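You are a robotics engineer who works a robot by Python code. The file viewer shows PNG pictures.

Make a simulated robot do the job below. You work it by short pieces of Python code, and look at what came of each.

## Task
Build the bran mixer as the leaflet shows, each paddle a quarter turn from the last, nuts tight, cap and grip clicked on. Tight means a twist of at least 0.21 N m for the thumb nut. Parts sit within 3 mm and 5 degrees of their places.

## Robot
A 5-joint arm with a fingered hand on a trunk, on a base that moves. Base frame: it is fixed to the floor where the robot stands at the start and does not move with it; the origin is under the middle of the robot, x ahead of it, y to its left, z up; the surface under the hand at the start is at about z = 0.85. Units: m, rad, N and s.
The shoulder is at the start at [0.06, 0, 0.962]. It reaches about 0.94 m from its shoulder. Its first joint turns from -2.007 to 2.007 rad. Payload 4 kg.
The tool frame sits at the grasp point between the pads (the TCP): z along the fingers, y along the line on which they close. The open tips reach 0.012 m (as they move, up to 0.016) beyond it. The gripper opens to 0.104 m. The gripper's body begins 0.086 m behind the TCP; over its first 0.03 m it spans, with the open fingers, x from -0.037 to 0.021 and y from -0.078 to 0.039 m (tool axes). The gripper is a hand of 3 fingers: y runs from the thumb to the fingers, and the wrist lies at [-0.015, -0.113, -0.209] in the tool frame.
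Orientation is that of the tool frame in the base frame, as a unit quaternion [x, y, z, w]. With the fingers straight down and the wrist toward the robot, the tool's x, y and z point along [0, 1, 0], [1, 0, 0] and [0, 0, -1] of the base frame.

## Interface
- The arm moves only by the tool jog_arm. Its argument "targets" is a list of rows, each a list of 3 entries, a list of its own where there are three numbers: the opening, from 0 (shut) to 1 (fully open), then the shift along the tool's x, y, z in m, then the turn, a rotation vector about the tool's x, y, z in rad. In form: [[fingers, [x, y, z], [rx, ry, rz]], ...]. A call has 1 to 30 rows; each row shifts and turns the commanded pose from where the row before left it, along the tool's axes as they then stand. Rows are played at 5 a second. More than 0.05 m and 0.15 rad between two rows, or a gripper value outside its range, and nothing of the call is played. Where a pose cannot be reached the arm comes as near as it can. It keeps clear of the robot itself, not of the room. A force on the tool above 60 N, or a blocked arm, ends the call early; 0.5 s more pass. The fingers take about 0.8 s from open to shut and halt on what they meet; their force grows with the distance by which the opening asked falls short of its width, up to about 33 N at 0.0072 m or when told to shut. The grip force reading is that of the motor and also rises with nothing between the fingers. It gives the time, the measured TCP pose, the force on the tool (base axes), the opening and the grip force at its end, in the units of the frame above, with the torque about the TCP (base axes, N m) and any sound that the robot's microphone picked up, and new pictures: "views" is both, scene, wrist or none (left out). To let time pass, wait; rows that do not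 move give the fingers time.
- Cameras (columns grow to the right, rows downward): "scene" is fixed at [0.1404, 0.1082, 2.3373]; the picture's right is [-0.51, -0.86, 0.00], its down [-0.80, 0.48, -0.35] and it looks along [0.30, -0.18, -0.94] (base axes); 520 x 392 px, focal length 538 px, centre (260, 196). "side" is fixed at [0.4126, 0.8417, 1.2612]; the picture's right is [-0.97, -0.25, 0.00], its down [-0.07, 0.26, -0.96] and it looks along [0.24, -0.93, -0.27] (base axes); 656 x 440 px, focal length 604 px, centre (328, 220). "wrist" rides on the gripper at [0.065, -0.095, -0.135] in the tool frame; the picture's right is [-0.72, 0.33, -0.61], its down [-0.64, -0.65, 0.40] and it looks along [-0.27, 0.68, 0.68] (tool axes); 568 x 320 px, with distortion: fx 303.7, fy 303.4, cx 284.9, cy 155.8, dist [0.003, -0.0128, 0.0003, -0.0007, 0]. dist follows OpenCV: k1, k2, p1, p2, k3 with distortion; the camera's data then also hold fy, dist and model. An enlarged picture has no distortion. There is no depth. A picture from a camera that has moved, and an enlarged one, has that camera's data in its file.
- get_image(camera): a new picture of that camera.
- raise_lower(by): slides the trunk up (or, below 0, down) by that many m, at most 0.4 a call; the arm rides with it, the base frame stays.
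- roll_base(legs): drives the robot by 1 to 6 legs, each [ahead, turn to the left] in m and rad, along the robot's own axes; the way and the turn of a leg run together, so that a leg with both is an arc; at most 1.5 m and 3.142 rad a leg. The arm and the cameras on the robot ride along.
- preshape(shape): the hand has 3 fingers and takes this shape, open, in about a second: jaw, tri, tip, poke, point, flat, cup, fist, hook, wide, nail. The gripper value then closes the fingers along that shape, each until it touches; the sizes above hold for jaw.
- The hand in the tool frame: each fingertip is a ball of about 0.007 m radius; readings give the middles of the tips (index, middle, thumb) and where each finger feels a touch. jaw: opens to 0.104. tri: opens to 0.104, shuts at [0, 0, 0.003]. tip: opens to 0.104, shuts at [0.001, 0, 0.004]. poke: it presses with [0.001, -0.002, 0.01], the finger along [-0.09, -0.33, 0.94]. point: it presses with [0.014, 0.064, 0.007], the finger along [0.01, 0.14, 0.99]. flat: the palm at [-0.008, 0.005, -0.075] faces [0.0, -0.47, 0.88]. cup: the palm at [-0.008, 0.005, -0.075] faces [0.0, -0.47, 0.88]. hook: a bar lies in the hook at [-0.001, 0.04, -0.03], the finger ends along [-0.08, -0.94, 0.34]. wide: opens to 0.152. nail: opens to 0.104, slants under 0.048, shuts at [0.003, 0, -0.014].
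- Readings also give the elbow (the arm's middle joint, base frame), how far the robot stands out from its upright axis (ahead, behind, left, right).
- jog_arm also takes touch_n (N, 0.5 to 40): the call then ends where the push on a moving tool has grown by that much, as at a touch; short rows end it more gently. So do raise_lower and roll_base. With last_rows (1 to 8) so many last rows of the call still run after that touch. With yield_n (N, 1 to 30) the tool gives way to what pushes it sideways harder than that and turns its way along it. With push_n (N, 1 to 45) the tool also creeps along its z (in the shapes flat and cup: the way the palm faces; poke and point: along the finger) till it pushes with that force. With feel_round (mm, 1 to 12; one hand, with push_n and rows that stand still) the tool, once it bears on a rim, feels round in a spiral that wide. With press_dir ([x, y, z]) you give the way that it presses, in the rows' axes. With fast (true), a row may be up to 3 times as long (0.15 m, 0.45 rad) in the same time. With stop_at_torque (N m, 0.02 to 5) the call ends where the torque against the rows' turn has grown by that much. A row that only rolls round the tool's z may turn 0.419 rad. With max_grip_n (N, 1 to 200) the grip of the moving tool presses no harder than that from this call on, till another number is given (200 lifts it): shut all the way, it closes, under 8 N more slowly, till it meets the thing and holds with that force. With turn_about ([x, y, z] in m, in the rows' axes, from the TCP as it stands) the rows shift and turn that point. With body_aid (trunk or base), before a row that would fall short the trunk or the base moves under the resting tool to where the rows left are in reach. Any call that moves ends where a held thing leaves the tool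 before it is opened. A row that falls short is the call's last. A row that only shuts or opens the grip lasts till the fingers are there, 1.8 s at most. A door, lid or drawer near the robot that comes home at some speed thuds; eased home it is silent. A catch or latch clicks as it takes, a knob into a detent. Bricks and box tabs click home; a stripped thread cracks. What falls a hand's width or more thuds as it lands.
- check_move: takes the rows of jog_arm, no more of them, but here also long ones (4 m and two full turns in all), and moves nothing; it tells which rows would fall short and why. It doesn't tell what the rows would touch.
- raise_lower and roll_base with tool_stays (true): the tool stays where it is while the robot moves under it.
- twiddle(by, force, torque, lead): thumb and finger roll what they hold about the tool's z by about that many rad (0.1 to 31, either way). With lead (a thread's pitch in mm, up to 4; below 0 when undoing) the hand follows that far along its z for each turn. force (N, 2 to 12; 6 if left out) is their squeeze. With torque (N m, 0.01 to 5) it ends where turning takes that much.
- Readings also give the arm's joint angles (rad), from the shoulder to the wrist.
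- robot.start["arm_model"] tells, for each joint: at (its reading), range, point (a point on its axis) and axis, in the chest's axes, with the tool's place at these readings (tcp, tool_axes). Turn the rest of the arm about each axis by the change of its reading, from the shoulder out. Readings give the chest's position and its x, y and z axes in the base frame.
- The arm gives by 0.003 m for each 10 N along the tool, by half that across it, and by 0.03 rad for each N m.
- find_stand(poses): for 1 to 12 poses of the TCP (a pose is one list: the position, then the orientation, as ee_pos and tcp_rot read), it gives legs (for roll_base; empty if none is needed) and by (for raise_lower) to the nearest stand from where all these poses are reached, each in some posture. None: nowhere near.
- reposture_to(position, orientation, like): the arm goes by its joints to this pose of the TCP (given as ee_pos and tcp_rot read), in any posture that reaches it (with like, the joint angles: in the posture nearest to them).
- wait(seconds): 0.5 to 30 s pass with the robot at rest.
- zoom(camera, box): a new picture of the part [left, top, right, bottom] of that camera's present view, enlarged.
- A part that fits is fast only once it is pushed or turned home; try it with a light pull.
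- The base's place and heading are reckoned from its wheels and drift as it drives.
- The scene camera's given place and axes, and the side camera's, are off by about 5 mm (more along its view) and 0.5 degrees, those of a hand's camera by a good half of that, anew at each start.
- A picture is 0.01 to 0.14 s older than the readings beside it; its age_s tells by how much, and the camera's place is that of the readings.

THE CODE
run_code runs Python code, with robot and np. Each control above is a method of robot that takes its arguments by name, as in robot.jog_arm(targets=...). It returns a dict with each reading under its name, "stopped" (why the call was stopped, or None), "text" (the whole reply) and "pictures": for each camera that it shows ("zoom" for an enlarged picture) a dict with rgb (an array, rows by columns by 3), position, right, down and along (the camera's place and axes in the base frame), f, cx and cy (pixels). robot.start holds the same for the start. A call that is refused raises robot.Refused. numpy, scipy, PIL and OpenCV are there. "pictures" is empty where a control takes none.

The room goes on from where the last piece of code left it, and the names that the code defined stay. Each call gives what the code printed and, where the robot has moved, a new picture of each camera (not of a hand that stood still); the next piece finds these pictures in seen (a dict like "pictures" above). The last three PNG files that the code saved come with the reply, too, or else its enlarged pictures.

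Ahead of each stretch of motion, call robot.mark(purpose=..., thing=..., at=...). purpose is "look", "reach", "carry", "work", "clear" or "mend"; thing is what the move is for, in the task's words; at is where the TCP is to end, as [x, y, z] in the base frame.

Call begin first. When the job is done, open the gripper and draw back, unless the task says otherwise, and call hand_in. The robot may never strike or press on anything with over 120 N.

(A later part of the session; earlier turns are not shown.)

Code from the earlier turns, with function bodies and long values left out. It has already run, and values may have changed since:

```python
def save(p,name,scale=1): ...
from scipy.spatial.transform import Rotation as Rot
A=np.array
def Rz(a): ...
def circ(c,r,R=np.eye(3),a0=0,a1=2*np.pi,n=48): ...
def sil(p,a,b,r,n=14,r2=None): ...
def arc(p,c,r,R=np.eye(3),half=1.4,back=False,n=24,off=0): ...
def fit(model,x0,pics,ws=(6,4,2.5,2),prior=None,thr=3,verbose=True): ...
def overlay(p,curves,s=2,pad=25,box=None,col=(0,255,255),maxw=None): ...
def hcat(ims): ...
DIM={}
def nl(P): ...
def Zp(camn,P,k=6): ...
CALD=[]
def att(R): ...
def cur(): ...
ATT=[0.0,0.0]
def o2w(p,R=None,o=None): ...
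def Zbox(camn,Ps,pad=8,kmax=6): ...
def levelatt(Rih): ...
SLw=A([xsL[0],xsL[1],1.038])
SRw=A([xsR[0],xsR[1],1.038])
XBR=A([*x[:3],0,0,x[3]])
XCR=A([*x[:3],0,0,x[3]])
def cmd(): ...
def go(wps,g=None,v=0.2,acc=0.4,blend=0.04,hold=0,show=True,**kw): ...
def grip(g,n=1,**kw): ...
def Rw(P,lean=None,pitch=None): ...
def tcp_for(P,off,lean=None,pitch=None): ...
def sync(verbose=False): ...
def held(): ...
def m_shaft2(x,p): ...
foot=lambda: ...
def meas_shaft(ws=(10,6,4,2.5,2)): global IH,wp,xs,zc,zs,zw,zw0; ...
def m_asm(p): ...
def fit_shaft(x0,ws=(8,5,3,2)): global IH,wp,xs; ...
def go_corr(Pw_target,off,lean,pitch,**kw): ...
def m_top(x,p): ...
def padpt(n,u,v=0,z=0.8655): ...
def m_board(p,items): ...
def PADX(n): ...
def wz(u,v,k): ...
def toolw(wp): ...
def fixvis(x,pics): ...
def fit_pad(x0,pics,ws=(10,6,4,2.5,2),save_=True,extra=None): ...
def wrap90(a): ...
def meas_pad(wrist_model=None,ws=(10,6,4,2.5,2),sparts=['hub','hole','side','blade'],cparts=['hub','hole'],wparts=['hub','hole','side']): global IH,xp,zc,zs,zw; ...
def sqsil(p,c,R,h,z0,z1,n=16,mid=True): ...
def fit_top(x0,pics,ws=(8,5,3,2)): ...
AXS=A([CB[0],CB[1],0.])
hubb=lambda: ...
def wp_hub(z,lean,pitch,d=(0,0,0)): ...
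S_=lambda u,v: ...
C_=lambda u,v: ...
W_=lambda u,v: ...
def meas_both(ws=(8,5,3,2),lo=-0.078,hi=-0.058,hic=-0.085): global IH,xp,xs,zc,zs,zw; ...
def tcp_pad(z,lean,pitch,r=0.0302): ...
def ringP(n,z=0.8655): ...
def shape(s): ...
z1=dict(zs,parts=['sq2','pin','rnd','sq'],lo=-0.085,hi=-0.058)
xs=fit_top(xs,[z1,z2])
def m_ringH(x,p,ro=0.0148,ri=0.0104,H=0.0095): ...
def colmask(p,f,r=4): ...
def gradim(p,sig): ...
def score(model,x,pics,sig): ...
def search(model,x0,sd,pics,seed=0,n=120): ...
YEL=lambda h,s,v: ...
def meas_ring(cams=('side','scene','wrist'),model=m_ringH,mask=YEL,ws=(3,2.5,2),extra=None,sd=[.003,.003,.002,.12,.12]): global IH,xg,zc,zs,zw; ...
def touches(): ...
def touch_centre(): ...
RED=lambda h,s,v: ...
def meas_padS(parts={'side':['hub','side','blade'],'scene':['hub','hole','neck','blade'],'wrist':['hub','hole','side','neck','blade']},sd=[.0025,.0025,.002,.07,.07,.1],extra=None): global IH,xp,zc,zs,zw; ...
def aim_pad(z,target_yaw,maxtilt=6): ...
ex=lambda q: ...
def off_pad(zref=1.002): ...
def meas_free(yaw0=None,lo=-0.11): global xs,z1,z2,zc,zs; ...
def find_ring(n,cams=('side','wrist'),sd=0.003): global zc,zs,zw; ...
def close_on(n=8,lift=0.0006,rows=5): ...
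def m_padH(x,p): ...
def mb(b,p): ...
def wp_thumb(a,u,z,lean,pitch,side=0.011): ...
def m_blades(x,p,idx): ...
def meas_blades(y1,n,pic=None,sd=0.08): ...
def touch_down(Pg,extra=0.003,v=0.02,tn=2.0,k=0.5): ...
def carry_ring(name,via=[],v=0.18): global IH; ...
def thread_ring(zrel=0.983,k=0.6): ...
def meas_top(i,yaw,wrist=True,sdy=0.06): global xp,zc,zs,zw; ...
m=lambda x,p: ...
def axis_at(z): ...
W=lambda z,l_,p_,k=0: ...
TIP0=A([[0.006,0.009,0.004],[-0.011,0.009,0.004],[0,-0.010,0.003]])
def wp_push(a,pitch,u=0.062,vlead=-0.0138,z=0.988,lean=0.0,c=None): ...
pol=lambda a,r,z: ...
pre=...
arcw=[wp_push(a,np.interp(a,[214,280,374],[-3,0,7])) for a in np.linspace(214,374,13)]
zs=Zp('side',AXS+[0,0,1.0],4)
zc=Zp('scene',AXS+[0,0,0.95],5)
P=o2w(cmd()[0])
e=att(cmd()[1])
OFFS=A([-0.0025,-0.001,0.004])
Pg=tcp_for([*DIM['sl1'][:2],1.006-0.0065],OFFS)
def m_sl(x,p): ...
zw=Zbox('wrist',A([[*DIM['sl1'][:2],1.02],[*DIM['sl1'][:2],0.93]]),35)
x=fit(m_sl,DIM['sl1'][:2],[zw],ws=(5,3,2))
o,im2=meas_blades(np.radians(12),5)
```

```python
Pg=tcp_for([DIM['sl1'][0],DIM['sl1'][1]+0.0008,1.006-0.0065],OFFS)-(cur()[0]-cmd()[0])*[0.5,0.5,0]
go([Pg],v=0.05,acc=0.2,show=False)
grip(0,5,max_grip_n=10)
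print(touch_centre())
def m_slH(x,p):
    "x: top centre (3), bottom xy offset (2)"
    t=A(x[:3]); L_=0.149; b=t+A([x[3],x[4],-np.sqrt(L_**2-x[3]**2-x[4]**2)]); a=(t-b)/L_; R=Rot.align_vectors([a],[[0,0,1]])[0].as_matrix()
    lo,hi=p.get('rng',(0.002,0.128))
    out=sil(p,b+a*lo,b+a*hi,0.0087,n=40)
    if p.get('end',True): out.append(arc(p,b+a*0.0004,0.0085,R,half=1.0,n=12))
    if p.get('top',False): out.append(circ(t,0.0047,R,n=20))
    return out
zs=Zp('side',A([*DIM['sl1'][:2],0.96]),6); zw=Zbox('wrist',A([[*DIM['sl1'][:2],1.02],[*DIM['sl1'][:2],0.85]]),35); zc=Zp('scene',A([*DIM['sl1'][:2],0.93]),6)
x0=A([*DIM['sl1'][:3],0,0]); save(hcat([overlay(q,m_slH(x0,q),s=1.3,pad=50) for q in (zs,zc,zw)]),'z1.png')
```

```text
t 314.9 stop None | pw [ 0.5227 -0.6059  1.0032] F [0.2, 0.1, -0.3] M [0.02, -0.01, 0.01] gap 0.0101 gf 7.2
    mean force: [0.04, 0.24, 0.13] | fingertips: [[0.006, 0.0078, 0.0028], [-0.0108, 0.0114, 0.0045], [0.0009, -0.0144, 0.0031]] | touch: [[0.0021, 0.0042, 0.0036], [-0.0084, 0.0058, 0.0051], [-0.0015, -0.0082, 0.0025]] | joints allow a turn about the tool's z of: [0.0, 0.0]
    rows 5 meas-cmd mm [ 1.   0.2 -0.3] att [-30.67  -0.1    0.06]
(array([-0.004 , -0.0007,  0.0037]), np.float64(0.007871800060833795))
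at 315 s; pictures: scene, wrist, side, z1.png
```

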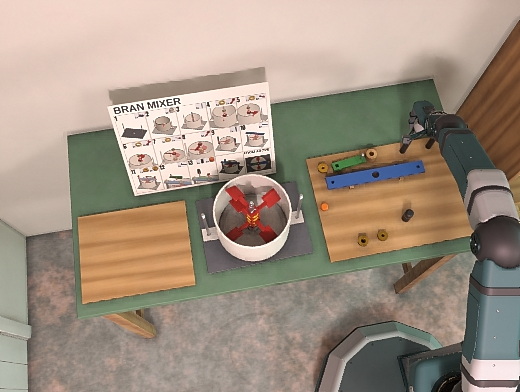

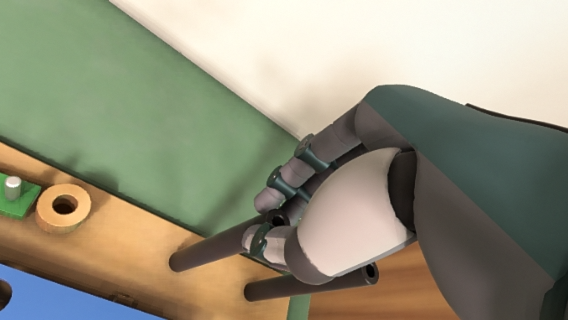

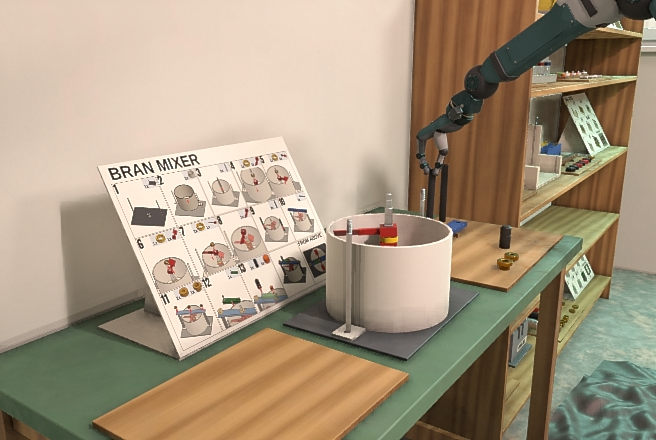

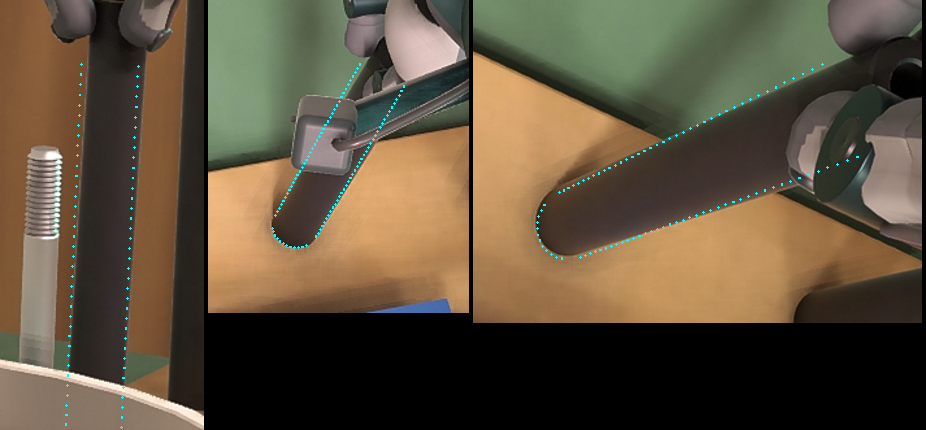

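```python
tc,_=touch_centre(); p,R=o2w(*cur()); TOP=A([tc[0],tc[1],-(1.006-p[2])]); BOT=R.T@(A([*DIM['sl1'][:2],0.857])-p); print(TOP,BOT)
def sl_level():
    a=(TOP-BOT)/np.linalg.norm(TOP-BOT); return levelatt(np.c_[a,a,a])
def m_stud(x,p):
    return sil(p,[x[0],x[1],p.get('z0',0.995)],[x[0],x[1],1.016],0.004,n=20)+sil(p,[x[0],x[1],1.019],[x[0],x[1],1.035],0.0039,n=12)
DARK=lambda h,s,v:(v<95)
def meas_sl(S,cams=('side','scene','wrist'),sd=0.008,stud=True):
    global zs,zc,zw,TOP,BOT,xl,xst
    p,R=o2w(*cur()); t=p+R@TOP; b=p+R@BOT; pics=[]
    if 'side' in cams: zs=Zp('side',(t+b)/2-[0,0,0.028],2.6); zs['wk']=0.7; pics.append(zs)
    if 'scene' in cams: zc=Zp('scene',b,6); pics.append(zc)
    if 'wrist' in cams: zw=Zbox('wrist',A([t,b-[0,0,.07]]),35); zw['wk']=1.5; pics.append(zw)
    for q in pics: colmask(q,DARK,4)
    x0=A([*t,*(b-t)[:2]]); m=lambda x,q:m_slH([x[0],x[1],x[2],x[3],x[4]],q)
    x1=search(m,x0,[.001,.001,.001,sd,sd],pics,n=70); xl=fit(m,x1,pics,ws=(4,3,2),prior=[.0015,.0015,.001,.05,.05])
    t=xl[:3]; b=t+A([xl[3],xl[4],-np.sqrt(0.149**2-xl[3]**2-xl[4]**2)]); TOP,BOT=R.T@(t-p),R.T@(b-p)
    xst=A(S[:2])
    if stud:
        for q in pics: q.pop('mask')
        xst=fit(m_stud,S[:2],pics,ws=(4,3,2),prior=[.003,.003])
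    print('top',t,'bottom',b,'stud fit',((xst-S[:2])*1000).round(1),'bottom-stud mm',((b-A([*xst,1.038]))*1000).round(1),'tilt',np.degrees(xl[3:]/0.149).round(1),'level',np.degrees(sl_level()).round(1),'TOP',TOP)
    save(hcat([overlay(q,m(xl,q)+m_stud(xst,q),s=1.5 if q['cam']!='wrist' else 1.3,pad=30) for q in pics]),'z1.png')
ATT[:]=sl_level(); print(np.degrees(ATT))
P=o2w(cmd()[0]); e=att(cmd()[1]); Pt=tcp_for(SLw*[1,1,0]+[0,0,1.048],BOT)
robot.mark(purpose='carry',thing='sleeve 1',at=[float(Pt[0]),float(Pt[1]),1.008])
go([dict(p=P*[1,1,0]+[0,0,1.225],lean=e[1],pitch=e[2]),Pt+[0,0,0.025],Pt],v=0.19,acc=0.22,blend=0.04,hold=1)
meas_sl(SLw)
```

```text
[-0.004  -0.0007 -0.0028] [-0.0039 -0.0011  0.1462]
[-0.0483 -0.1193]
t 320.9 stop None | pw [0.5871 0.0216 1.1941] F [-0.1, 0.4, 0.0] M [0.02, 0.01, -0.02] gap 0.0096 gf 7.6
    fingertips: [[0.0062, 0.0078, 0.0039], [-0.0108, 0.0114, 0.0045], [0.0015, -0.0144, 0.0024]] | touch: [[0.0007, 0.005, 0.0047], [-0.0091, 0.0056, 0.0042], [-0.0014, -0.008, 0.0027]] | joints allow a turn about the tool's z of: [0.0, 0.0]
    rows 28 meas-cmd mm [-0.3  0.8 -0.1] att [20.94  0.09  0.06]
fit n ['92/92', '66/92', '88/92'] med 0.33 inl 0.8
fit n ['61/64', '48/64', '27/64'] med 0.41 inl 0.8
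top [0.5879 0.0163 1.1976] bottom [0.5826 0.0189 1.0487] stud fit [ 0.2 -1.3] bottom-stud mm [-5.7  3.5 10.7] tilt [-2.  1.] level [-1.6 -1.5] TOP [-0.0053 -0.0011 -0.0034]
at 321 s; pictures: scene, wrist, side, z1.png
```

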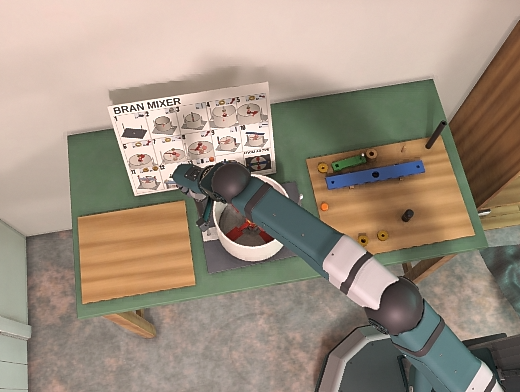

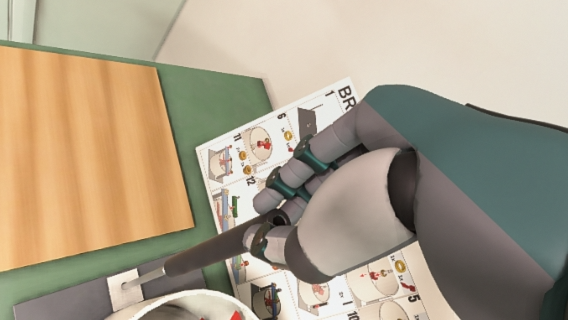

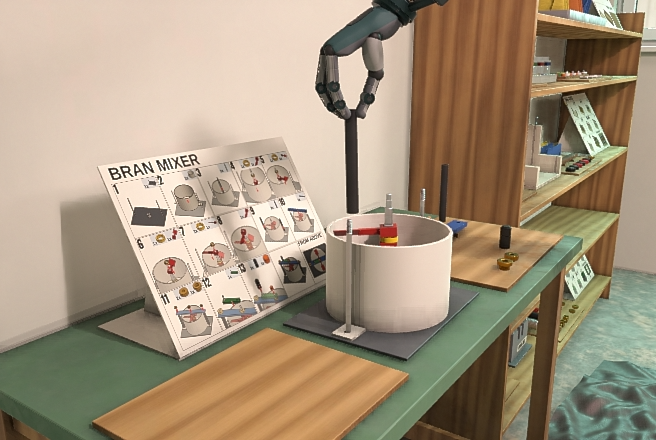

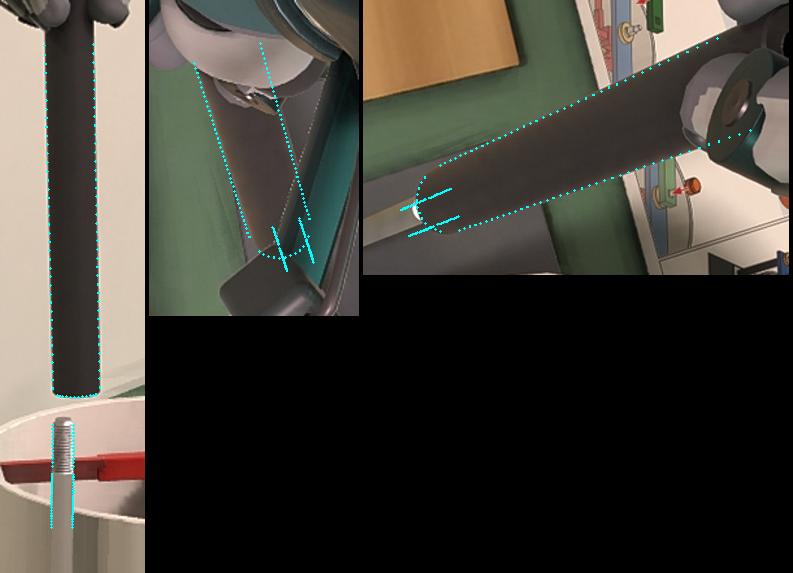

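```python
def stud_rel(S):
    zw2=Zbox('wrist',A([[*S[:2],1.06],[*S[:2],0.85]]),20); zw2['wk']=1.5; zs2=Zp('side',A([*S[:2],1.03]),6)
    m=lambda x,q:(sil(q,[x[0],x[1],0.875],[x[0],x[1],0.985],0.004,n=50) if q['cam']=='wrist' else m_stud(x,q))
    x=fit(m,S[:2],[zw2,zs2],ws=(5,3,2),prior=[.003,.003]); print('stud',x,((x-S[:2])*1000).round(1))
    save(hcat([overlay(q,m(x,q)+m_slH(xl,dict(q,rng=(0.002,0.04))),s=1.5,pad=60) for q in (zw2,zs2)]),'z2.png'); return x
xst=stud_rel(SLw)
```

```text
fit n ['98/100', '63/64'] med 0.14 inl 0.93
stud [0.588  0.0178] [-0.2  1. ]
at 321 s; pictures: z2.png
```

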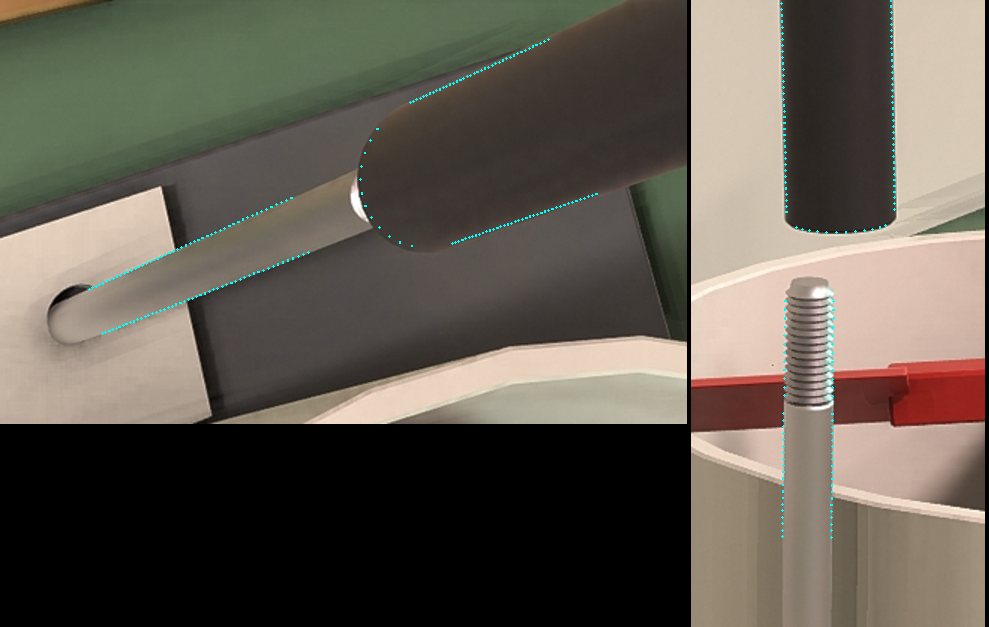

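```python
ATT[:]=sl_level()
def sl_to(S,z,k=0.6):
    e=att(cur()[1])-att(cmd()[1]); ee=(cur()[0]-cmd()[0])*[k,k,0]
    return tcp_for(A([S[0],S[1],z]),BOT)-ee
go([sl_to(xst,1.041)],v=0.03,acc=0.15,hold=1)
def chk_sl(S):
    global xst
    meas_sl(S,cams=('side','wrist'),sd=0.002,stud=False); xst=stud_rel(S); p,R=o2w(*cur()); d=p+R@BOT-A([*xst,1.038]); print('bottom - stud',(d*1000).round(1)); return d
d=chk_sl(SLw)
```

```text
t 321.9 stop None | pw [0.5869 0.0235 1.1864] F [-0.4, -1.3, -0.3] M [0.0, 0.01, 0.01] gap 0.0092 gf 7.1
    fingertips: [[0.0074, 0.0078, 0.0035], [-0.0116, 0.0098, 0.0043], [0.0005, -0.0137, 0.0032]] | touch: [[0.0017, 0.0054, 0.0037], [-0.0103, 0.0063, 0.0028], [-0.0011, -0.0076, 0.0035]] | joints allow a turn about the tool's z of: [0.0, 0.0]
    rows 4 meas-cmd mm [-0.4  1.  -0. ] att [23.4  -1.53 -1.42]
fit n ['92/92', '87/92'] med 0.27 inl 0.88
top [0.5872 0.0193 1.1898] bottom [0.5893 0.0163 1.0409] stud fit [0. 0.] bottom-stud mm [ 1.2 -0.5  2.9] tilt [ 0.8 -1.2] level [-0.1 -1.1] TOP [-0.0041 -0.0013 -0.0033]
fit n ['93/100', '64/64'] med 0.13 inl 0.94
stud [0.5881 0.017 ] [-0.   0.3]
bottom - stud [ 1.2 -0.8  2.9]
at 322 s; pictures: scene, wrist, side, z1.png, z2.png
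```

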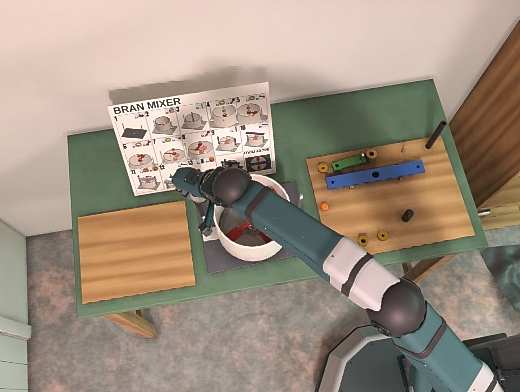

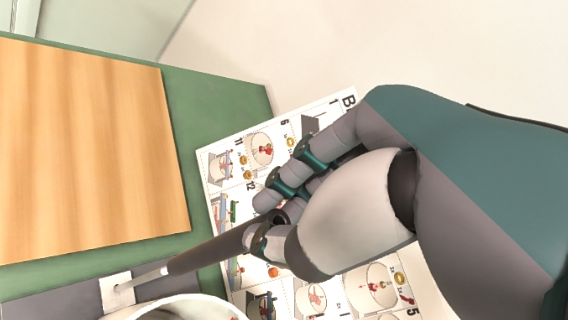

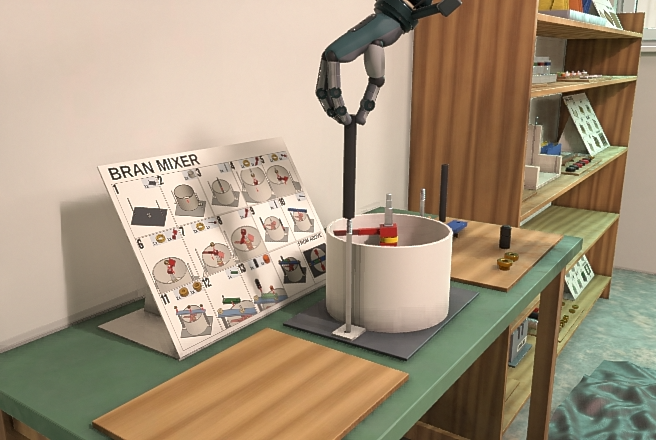

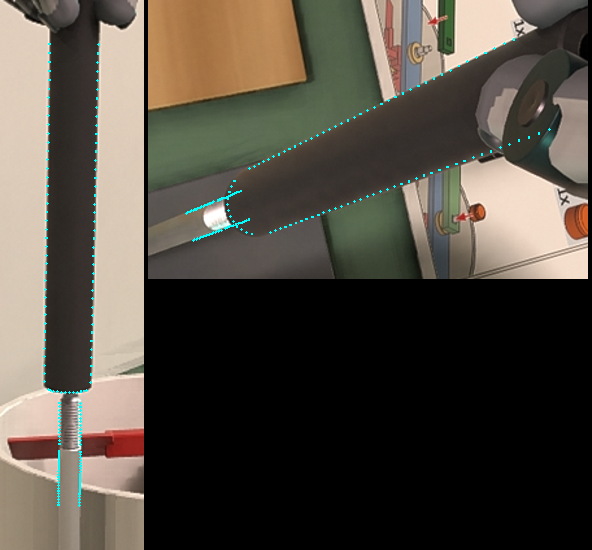

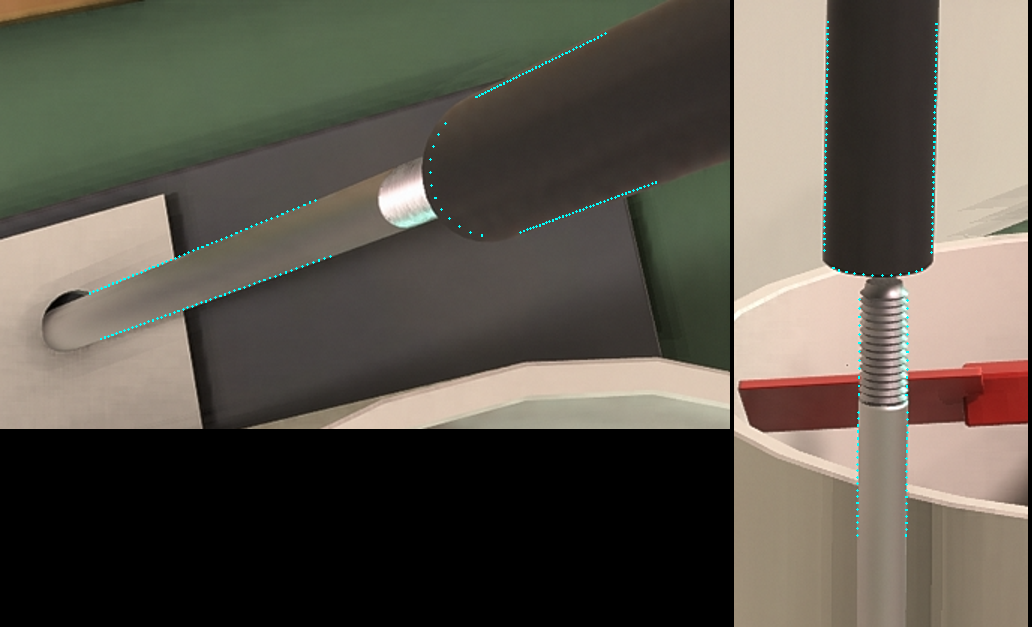

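```python
def sl_down(S,d):
    p0=o2w(cmd()[0]); ee=(cur()[0]-cmd()[0])*[0.5,0.5,0]
    r=go([p0+[-0.8*d[0],-0.8*d[1],-0.001],p0+[-0.8*d[0],-0.8*d[1],-0.016]],v=0.015,blend=0.001,touch_n=1.5)
    if r['stopped']: return r
    T=lambda z:tcp_for(A([S[0],S[1],z]),TOP)-ee
    r=go([T(1.15),T(1.022)],v=0.07,acc=0.2,blend=0.01,show=False)
    r=go([T(1.007)],v=0.02,touch_n=2.0); return r
r=sl_down(xst,d)
zs=Zp('side',A([*SLw[:2],0.95]),2.5); save(zs,'z2.png')
```

```text
t 323.4 stop None | pw [0.586  0.0221 1.1699] F [-0.3, 0.8, -0.2] M [-0.01, 0.03, -0.02] gap 0.0092 gf 7.0
    fingertips: [[0.0074, 0.0078, 0.0035], [-0.0116, 0.0098, 0.0043], [0.0005, -0.0137, 0.0032]] | touch: [[0.0016, 0.0047, 0.0043], [-0.0103, 0.0065, 0.0032], [-0.0009, -0.0085, 0.003]] | joints allow a turn about the tool's z of: [0.0, 0.0]
    rows 6 meas-cmd mm [-0.2 -1.  -0.5] att [23.4  -1.53 -1.42]
t 327.5 stop stopped in row 3: the force on the tool changed by as much as was asked; the commanded pose now lies on the row's line, as far along as the tool got | pw [0.5885 0.0215 1.0156] F [-0.9, 1.2, 0.8] M [-0.01, 0.0, -0.03] gap 0.0085 gf 8.5
    fingertips: [[0.0051, 0.0061, 0.0032], [-0.0111, 0.0102, 0.0048], [-0.0004, -0.0142, 0.0032]] | touch: [[0.0011, 0.0037, 0.0029], [-0.009, 0.0058, 0.0044], [-0.0022, -0.0078, 0.0029]] | joints allow a turn about the tool's z of: [0.0, 0.0] | stopped in row 3: the force on the tool changed by as much as was asked; the commanded pose now lies on the row's line, as far along as the tool got
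    rows 4 meas-cmd mm [ 0.3 -0.5 -0.7] att [23.24 -1.69 -1.39]
at 328 s; pictures: scene, wrist, side, z2.png
```

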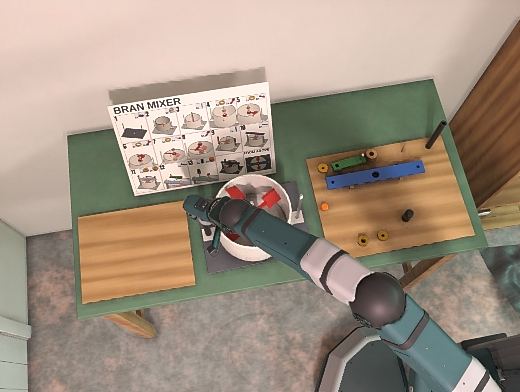

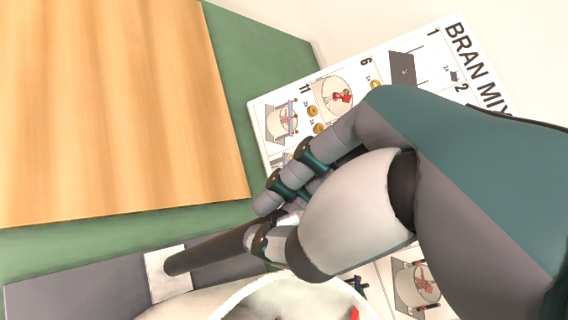

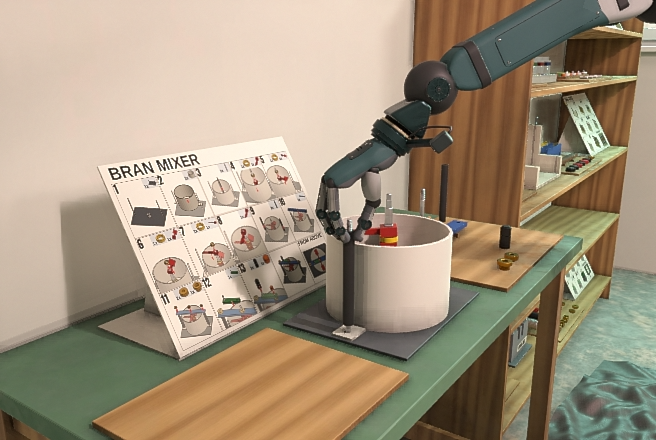

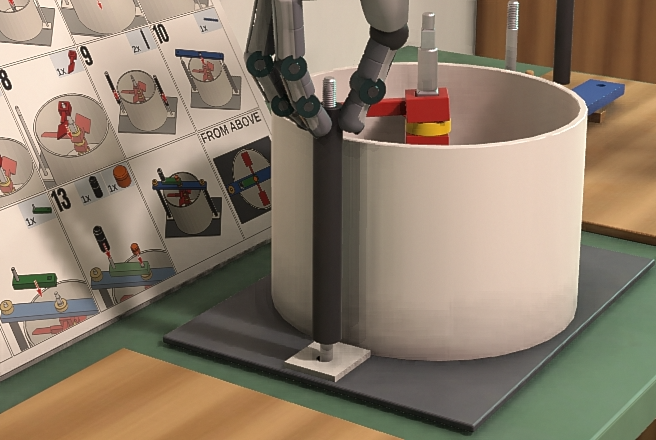

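```python
p0=o2w(cmd()[0])
r=go([p0*[1,1,0]+[-0.0003,0.0004,1.0045]],v=0.015,touch_n=3.0)
zs=Zp('side',A([*SLw[:2],0.95]),2.5); save(zs,'z2.png')
```

```text
t 329.0 stop None | pw [0.5872 0.0219 1.0032] F [-0.2, 0.0, 0.5] M [0.01, 0.01, 0.03] gap 0.0071 gf 6.5
    fingertips: [[0.0062, 0.0062, 0.0046], [-0.0117, 0.0112, 0.0031], [-0.0004, -0.0142, 0.0032]] | touch: [[0.0012, 0.0041, 0.0037], [-0.0097, 0.0058, 0.0046], [-0.0023, -0.0087, 0.0025]] | joints allow a turn about the tool's z of: [0.0, 0.0]
    rows 5 meas-cmd mm [-0.7 -0.5 -1.3] att [23.24 -1.69 -1.39]
at 329 s; pictures: scene, wrist, side, z2.png
```

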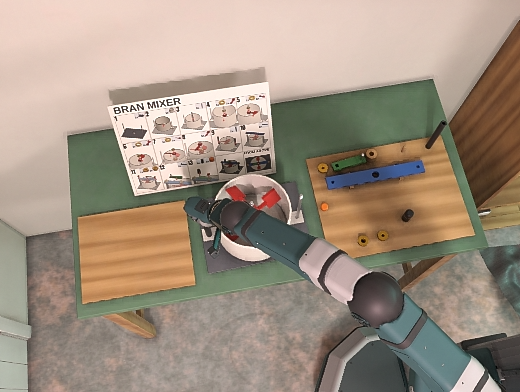

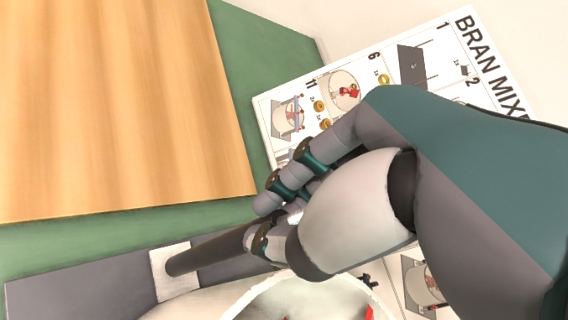

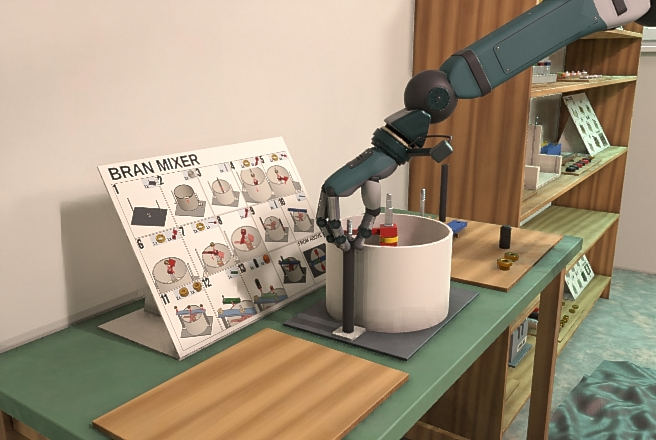

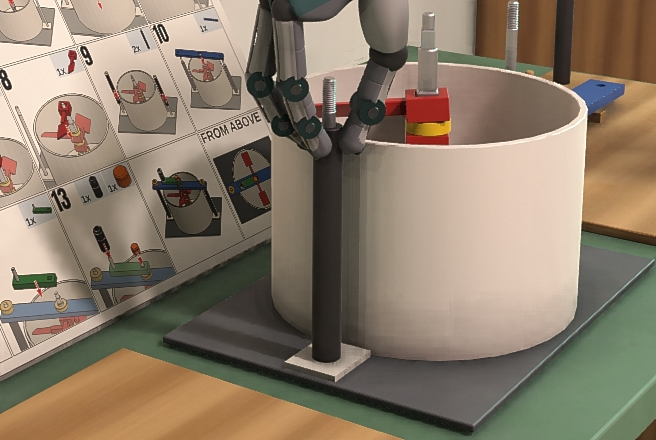

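```python
P=o2w(cmd()[0]); e=att(cmd()[1])
robot.mark(purpose='clear',thing='sleeve 1',at=[float(P[0]),float(P[1]),1.09])
grip(0.34,2,show=False)
ATT[:]=[0,0]; OFFS=A([-0.0038,-0.001,0.004])
Pg=tcp_for([DIM['sl2'][0],DIM['sl2'][1],1.006-0.0065],OFFS); print(Pg)
robot.mark(purpose='reach',thing='sleeve 2',at=[float(a) for a in Pg])
go([dict(p=P*[1,1,0]+[0,0,1.105],lean=e[1],pitch=e[2]),dict(p=Pg*[1,1,0]+[0,0,1.085]),dict(p=Pg+[0,0,0.028])],g=0.34,v=0.21,acc=0.3,blend=0.035,hold=1)
zw=Zbox('wrist',A([[*DIM['sl2'][:2],1.02],[*DIM['sl2'][:2],0.93]]),35); zw['wk']=2
x=fit(m_sl,DIM['sl2'][:2],[zw],ws=(5,3,2)); print('sl2 by wrist',(x-DIM['sl2'][:2])*1000); save(overlay(zw,m_sl(x,zw),s=1.5,pad=60),'z1.png')
zs=Zp('side',A([*SLw[:2],0.95]),2.5); save(zs,'z2.png')
```

```text
[ 0.4954 -0.6818  1.0035]
t 335.6 stop None | pw [ 0.4956 -0.6827  1.0304] F [0.0, -0.6, 0.0] M [0.02, 0.0, -0.02] gap 0.036 gf 0.1
    fingertips: [[0.0056, 0.025, 0.0039], [-0.0124, 0.0251, 0.0042], [-0.0005, -0.0251, 0.0032]] | joints allow a turn about the tool's z of: [0.0, 0.0]
    rows 25 meas-cmd mm [ 0.2 -0.9 -1.1] att [-36.87  -0.05  -0.1 ]
fit n ['76/84'] med 0.15 inl 0.97
sl2 by wrist [-0.1902  0.7746]
at 336 s; pictures: scene, wrist, side, z1.png, z2.png
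```

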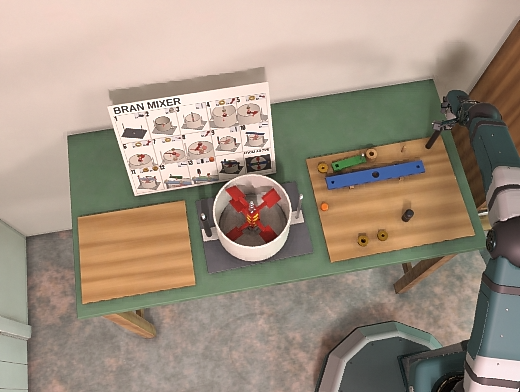

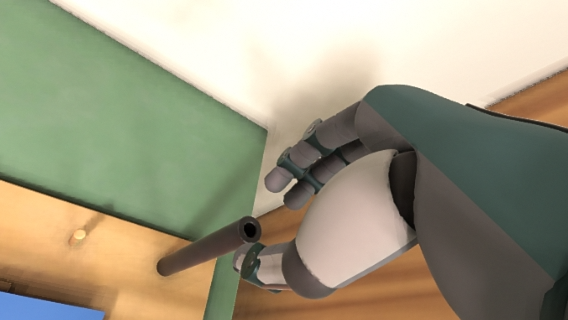

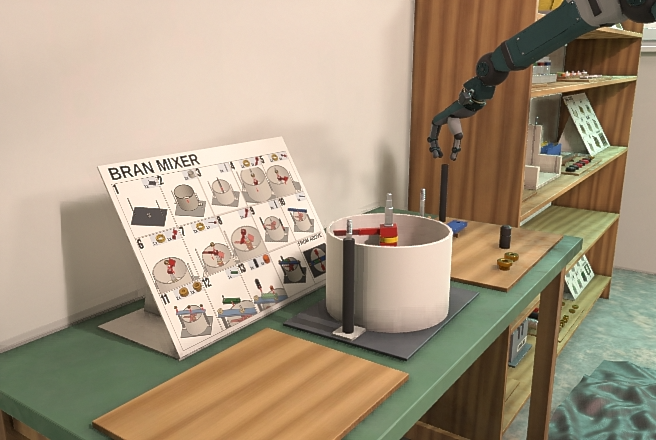

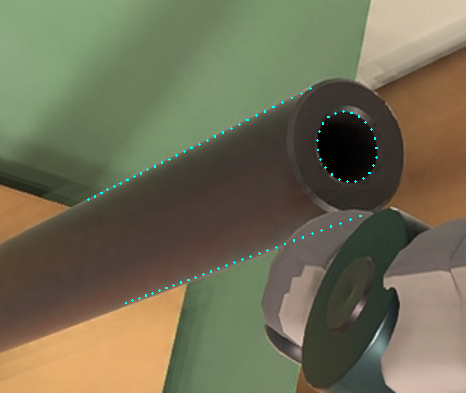

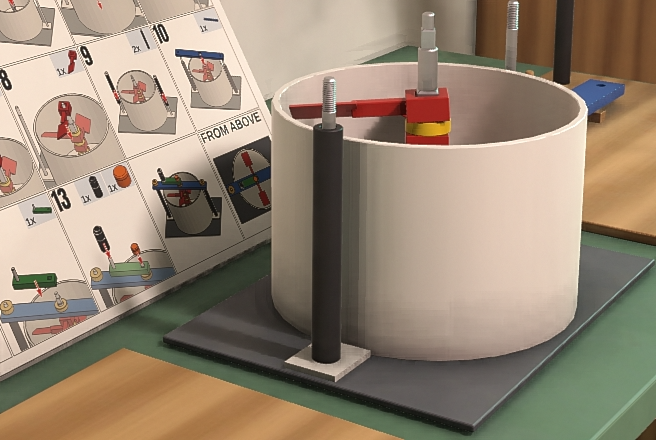

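```python
Pg=tcp_for([DIM['sl2'][0]-0.0002,DIM['sl2'][1]+0.0003,1.006-0.0065],OFFS)-(cur()[0]-cmd()[0])*[0.3,0.3,0]
go([Pg],v=0.05,acc=0.2,show=False)
r=grip(0,5,max_grip_n=10)
assert all(t is not None for t in touches())
tc,_=touch_centre(); p,R=o2w(*cur()); TOP=A([tc[0],tc[1],-(1.006-p[2])]); BOT=R.T@(A([*DIM['sl2'][:2],0.857])-p); print(TOP,BOT)
ATT[:]=sl_level(); print(np.degrees(ATT))
P=o2w(cmd()[0]); e=att(cmd()[1]); Pt=tcp_for(SRw*[1,1,0]+[0,0,1.048],BOT)
robot.mark(purpose='carry',thing='sleeve 2',at=[float(Pt[0]),float(Pt[1]),1.006])
go([dict(p=P*[1,1,0]+[0,0,1.21],lean=e[1],pitch=e[2]),Pt+[0,0,0.02],Pt],v=0.17,acc=0.2,blend=0.05,hold=1)
meas_sl(SRw,cams=('side','wrist'),stud=False); xst=stud_rel(SRw)
```

```text
t 339.4 stop None | pw [ 0.4947 -0.6815  1.0039] F [-0.7, 0.0, 1.1] M [0.04, -0.03, 0.03] gap 0.008 gf 7.2
    mean force: [-0.02, -0.02, 0.27] | fingertips: [[0.0062, 0.0095, 0.0042], [-0.0108, 0.0118, 0.0033], [0.0002, -0.014, 0.0032]] | touch: [[0.0033, 0.005, 0.0034], [-0.0077, 0.0068, 0.0042], [-0.0007, -0.0091, 0.0023]] | joints allow a turn about the tool's z of: [0.0, 0.0]
    rows 5 meas-cmd mm [-0.5 -0.2  0.4] att [-36.87   0.    -0.26]
[-0.0033 -0.0007 -0.0021] [-0.0036 -0.0009  0.1469]
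[ 0.1327 -0.059 ]
t 344.7 stop None | pw [ 0.5049 -0.2234  1.1943] F [-0.6, 0.2, -0.5] M [0.0, -0.01, 0.03] gap 0.0102 gf 6.7
    fingertips: [[0.0062, 0.0095, 0.0042], [-0.0115, 0.0107, 0.0036], [0.0002, -0.014, 0.0032]] | touch: [[0.002, 0.0049, 0.0041], [-0.0078, 0.0073, 0.0034], [-0.0005, -0.0096, 0.0032]] | joints allow a turn about the tool's z of: [0.0, 0.0]
    rows 25 meas-cmd mm [-0.7 -0.2 -0.6] att [ 1.62  0.16 -0.  ]
fit n ['92/92', '90/92'] med 0.27 inl 0.78
top [ 0.5034 -0.2279  1.1976] bottom [ 0.5044 -0.2268  1.0486] stud fit [0. 0.] bottom-stud mm [-0.6 -0.3 10.6] tilt [0.4 0.4] level [-0.2  0.4] TOP [-0.0044 -0.0017 -0.0033]
fit n ['94/100', '64/64'] med 0.11 inl 0.94
stud [ 0.505  -0.2272] [ 0.1 -0.6]
at 345 s; pictures: scene, wrist, side, z1.png, z2.png
```

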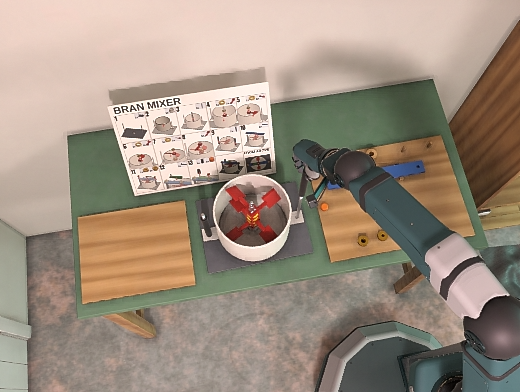

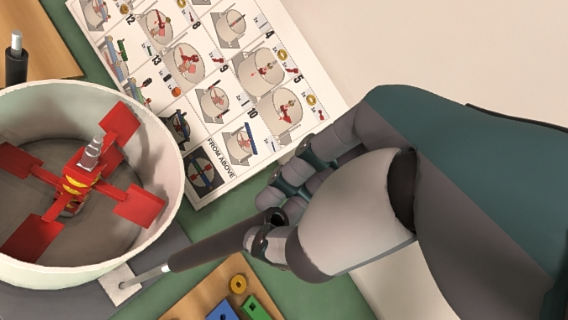

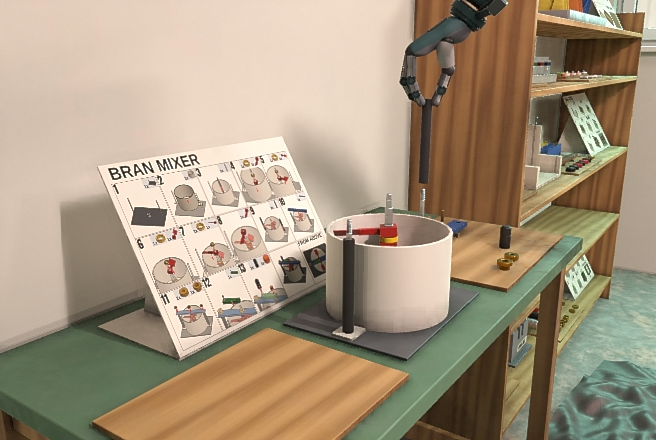

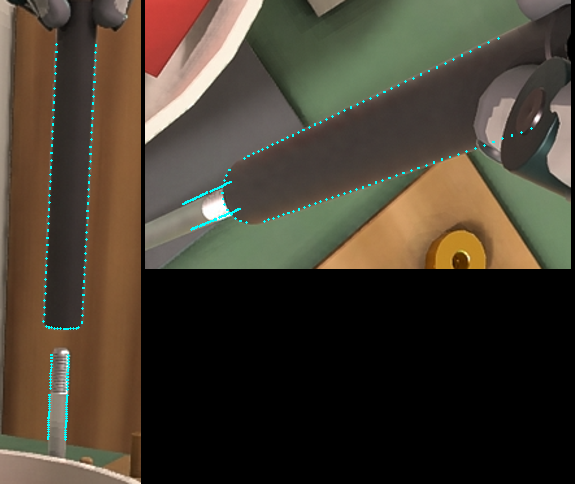

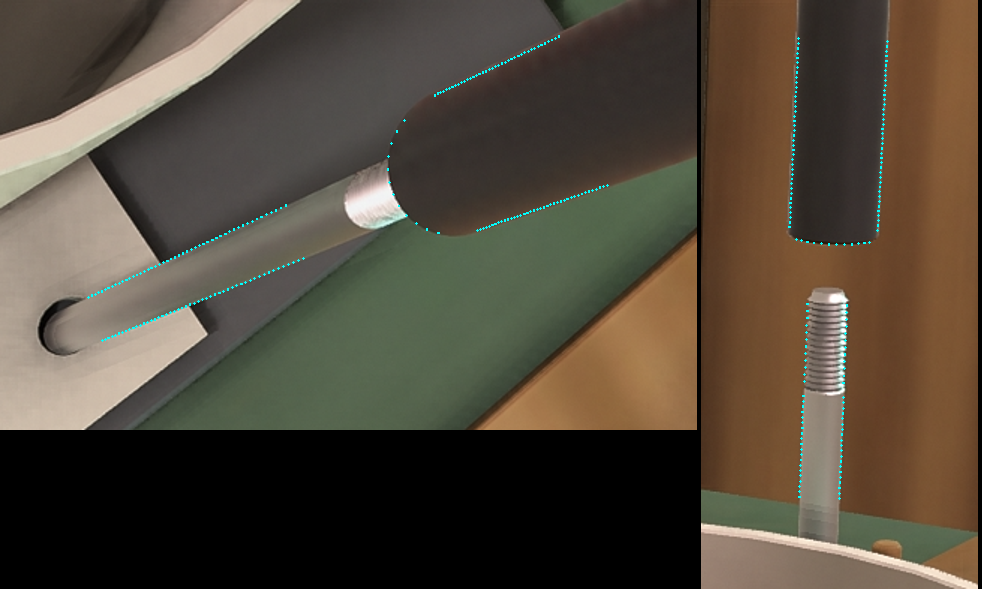

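```python
p,R=o2w(*cur()); d=p+R@BOT-A([*xst,1.038]); print(d*1000)
p0=o2w(cmd()[0]); ee=(cur()[0]-cmd()[0])*[0.5,0.5,0]
r=go([p0+[-0.7*d[0],-0.7*d[1],-0.005],p0+[-0.7*d[0],-0.7*d[1],-0.024]],v=0.018,blend=0.001,touch_n=2.0)
if not r['stopped']:
    T=lambda z:tcp_for(A([xst[0],xst[1],z]),TOP)-ee
    go([T(1.15),T(1.020)],v=0.07,acc=0.2,blend=0.01,show=False)
    r=go([T(1.0085)],v=0.02,touch_n=3.0)
zs=Zp('side',A([*SRw[:2],1.01]),5); zw=Zbox('wrist',A([[*SRw[:2],1.03],[*SRw[:2],0.84]]),30); save(hcat([zs['rgb'],zw['rgb']]),'z2.png')
```

```text
[-0.6579  0.3408 10.6317]
t 346.4 stop None | pw [ 0.505  -0.2239  1.1705] F [0.2, -0.4, 0.7] M [0.0, 0.0, -0.01] gap 0.0094 gf 6.3
    fingertips: [[0.0062, 0.0095, 0.0042], [-0.0115, 0.0107, 0.0036], [-0.0006, -0.0144, 0.0033]] | touch: [[0.0024, 0.0044, 0.0044], [-0.007, 0.007, 0.0025], [-0.0021, -0.009, 0.0032]] | joints allow a turn about the tool's z of: [0.0, 0.0]
    rows 7 meas-cmd mm [-1.  -0.4 -0.4] att [ 1.62  0.16 -0.  ]
t 350.5 stop None | pw [ 0.5066 -0.2245  1.0038] F [-0.4, -0.4, 0.3] M [0.01, 0.06, 0.0] gap 0.0096 gf 7.4
    fingertips: [[0.0059, 0.0084, 0.0033], [-0.0118, 0.0097, 0.003], [0.0003, -0.0139, 0.0031]] | touch: [[0.003, 0.0051, 0.0045], [-0.0063, 0.007, 0.0027], [-0.0005, -0.0086, 0.0027]] | joints allow a turn about the tool's z of: [0.0, 0.0]
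    rows 4 meas-cmd mm [-0.3 -1.9 -1.4] att [ 1.62  0.08 -0.08]
at 351 s; pictures: scene, wrist, side, z2.png
```

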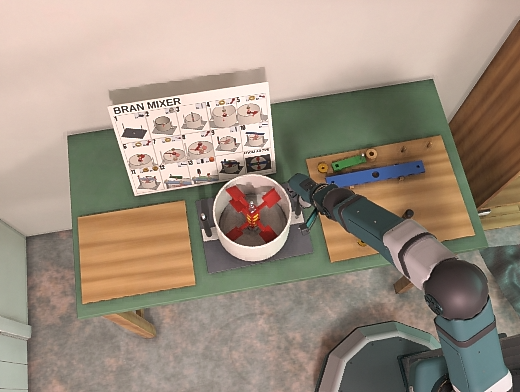

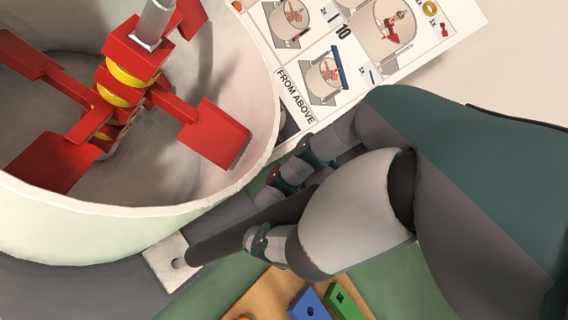

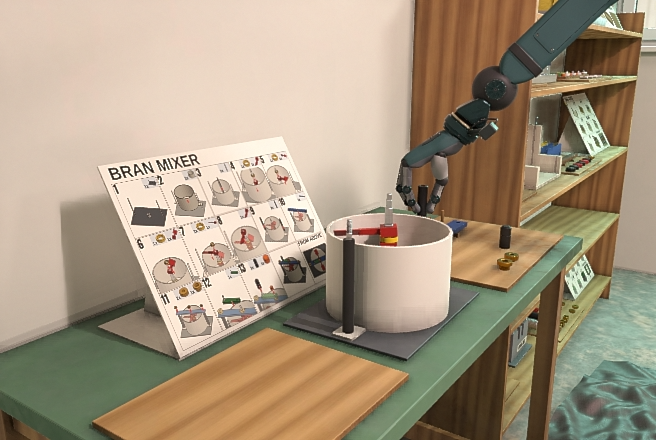

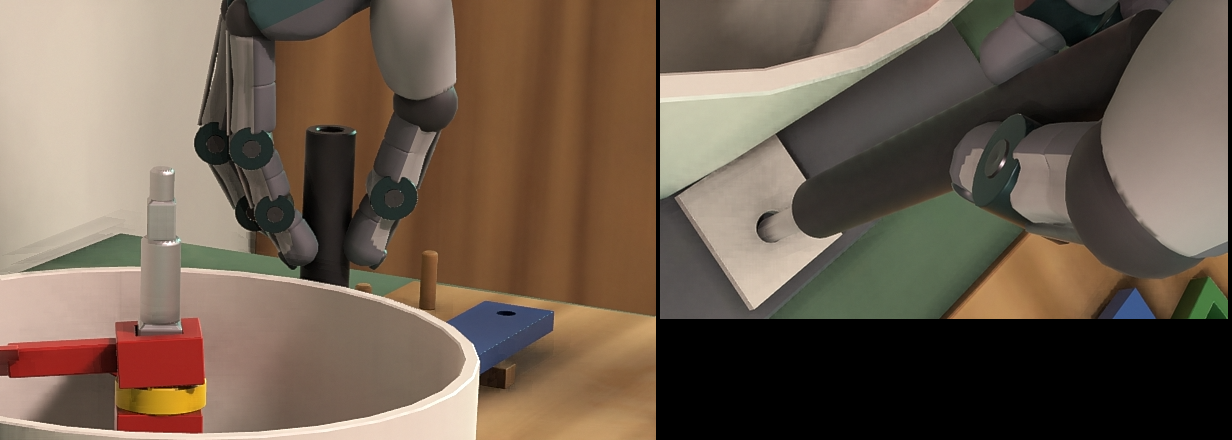

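```python
robot.mark(purpose='clear',thing='sleeve 2',at=[float(a) for a in o2w(cur()[0])])
grip(0.34,3)
zs=Zp('side',A([*SRw[:2],1.01]),5); zw=Zbox('wrist',A([[*SRw[:2],1.03],[*SRw[:2],0.84]]),30); save(hcat([zs['rgb'],zw['rgb']]),'z2.png')
```

```text
t 352.1 stop None | pw [ 0.5067 -0.2244  1.004 ] F [0.2, 0.1, 0.6] M [0.01, -0.01, -0.01] gap 0.0341 gf 0.0
    mean force: [-0.17, -0.27, -0.26] | fingertips: [[0.0065, 0.0246, 0.0035], [-0.0114, 0.0254, 0.0048], [0.0005, -0.0259, 0.0033]] | joints allow a turn about the tool's z of: [0.0, 0.0]
    rows 3 meas-cmd mm [-0.2 -1.8 -1.2] att [ 1.62  0.08 -0.08]
at 352 s; pictures: scene, wrist, side, z2.png
```

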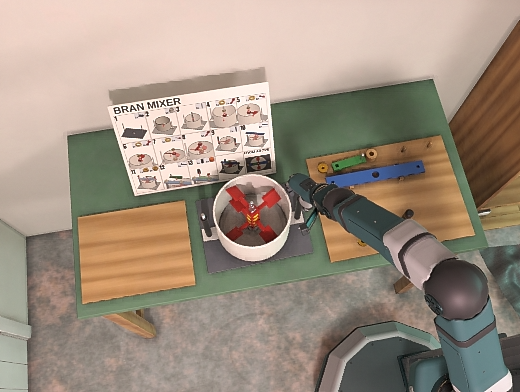

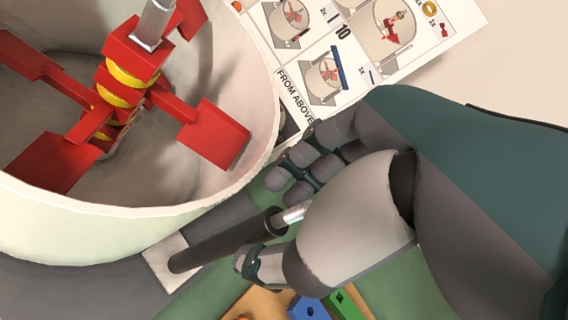

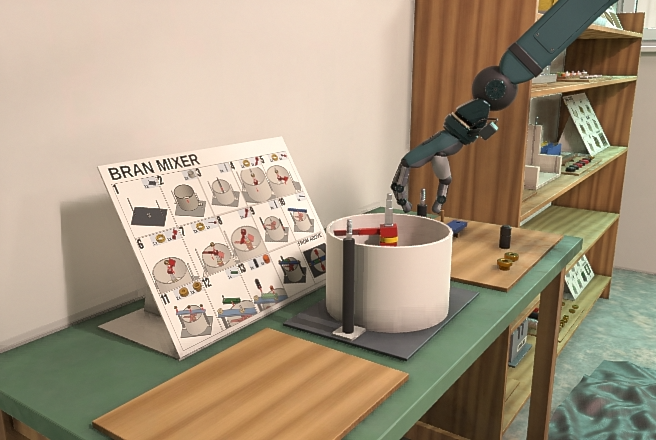

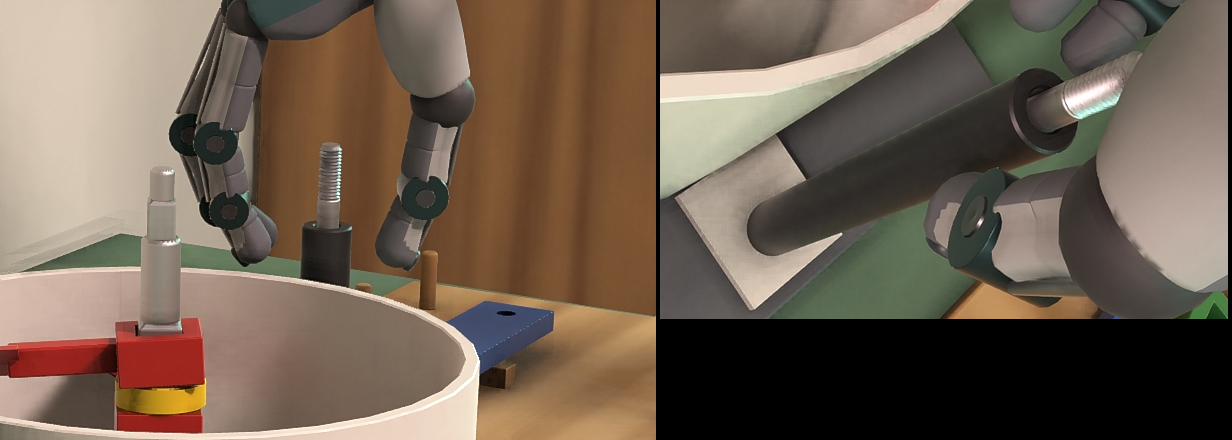

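```python
zc=Zp('scene',A([0.53,-0.48,0.87]),4.5); zs=Zp('side',A([0.49,-0.55,0.88]),6)
save(overlay(zc,m_board(zc,['bridge','crank']),s=2.2,box='all'),'z1.png')
print(XBR,XCR,nl(XBR[:3]),nl(XCR[:3]))
print([ (c['seg'],c.keys()) for c in CALD][-1])
```

```text
[ 0.4936 -0.488   0.8778  0.      0.      1.2247] [ 0.5769 -0.4095  0.8696  0.      0.     -1.8028] [ 0.6297 -0.292 ] [ 0.6815 -0.1899]
(2, dict_keys(['seg', 'r', 'wpose', 'tips']))
at 352 s; pictures: z1.png
```

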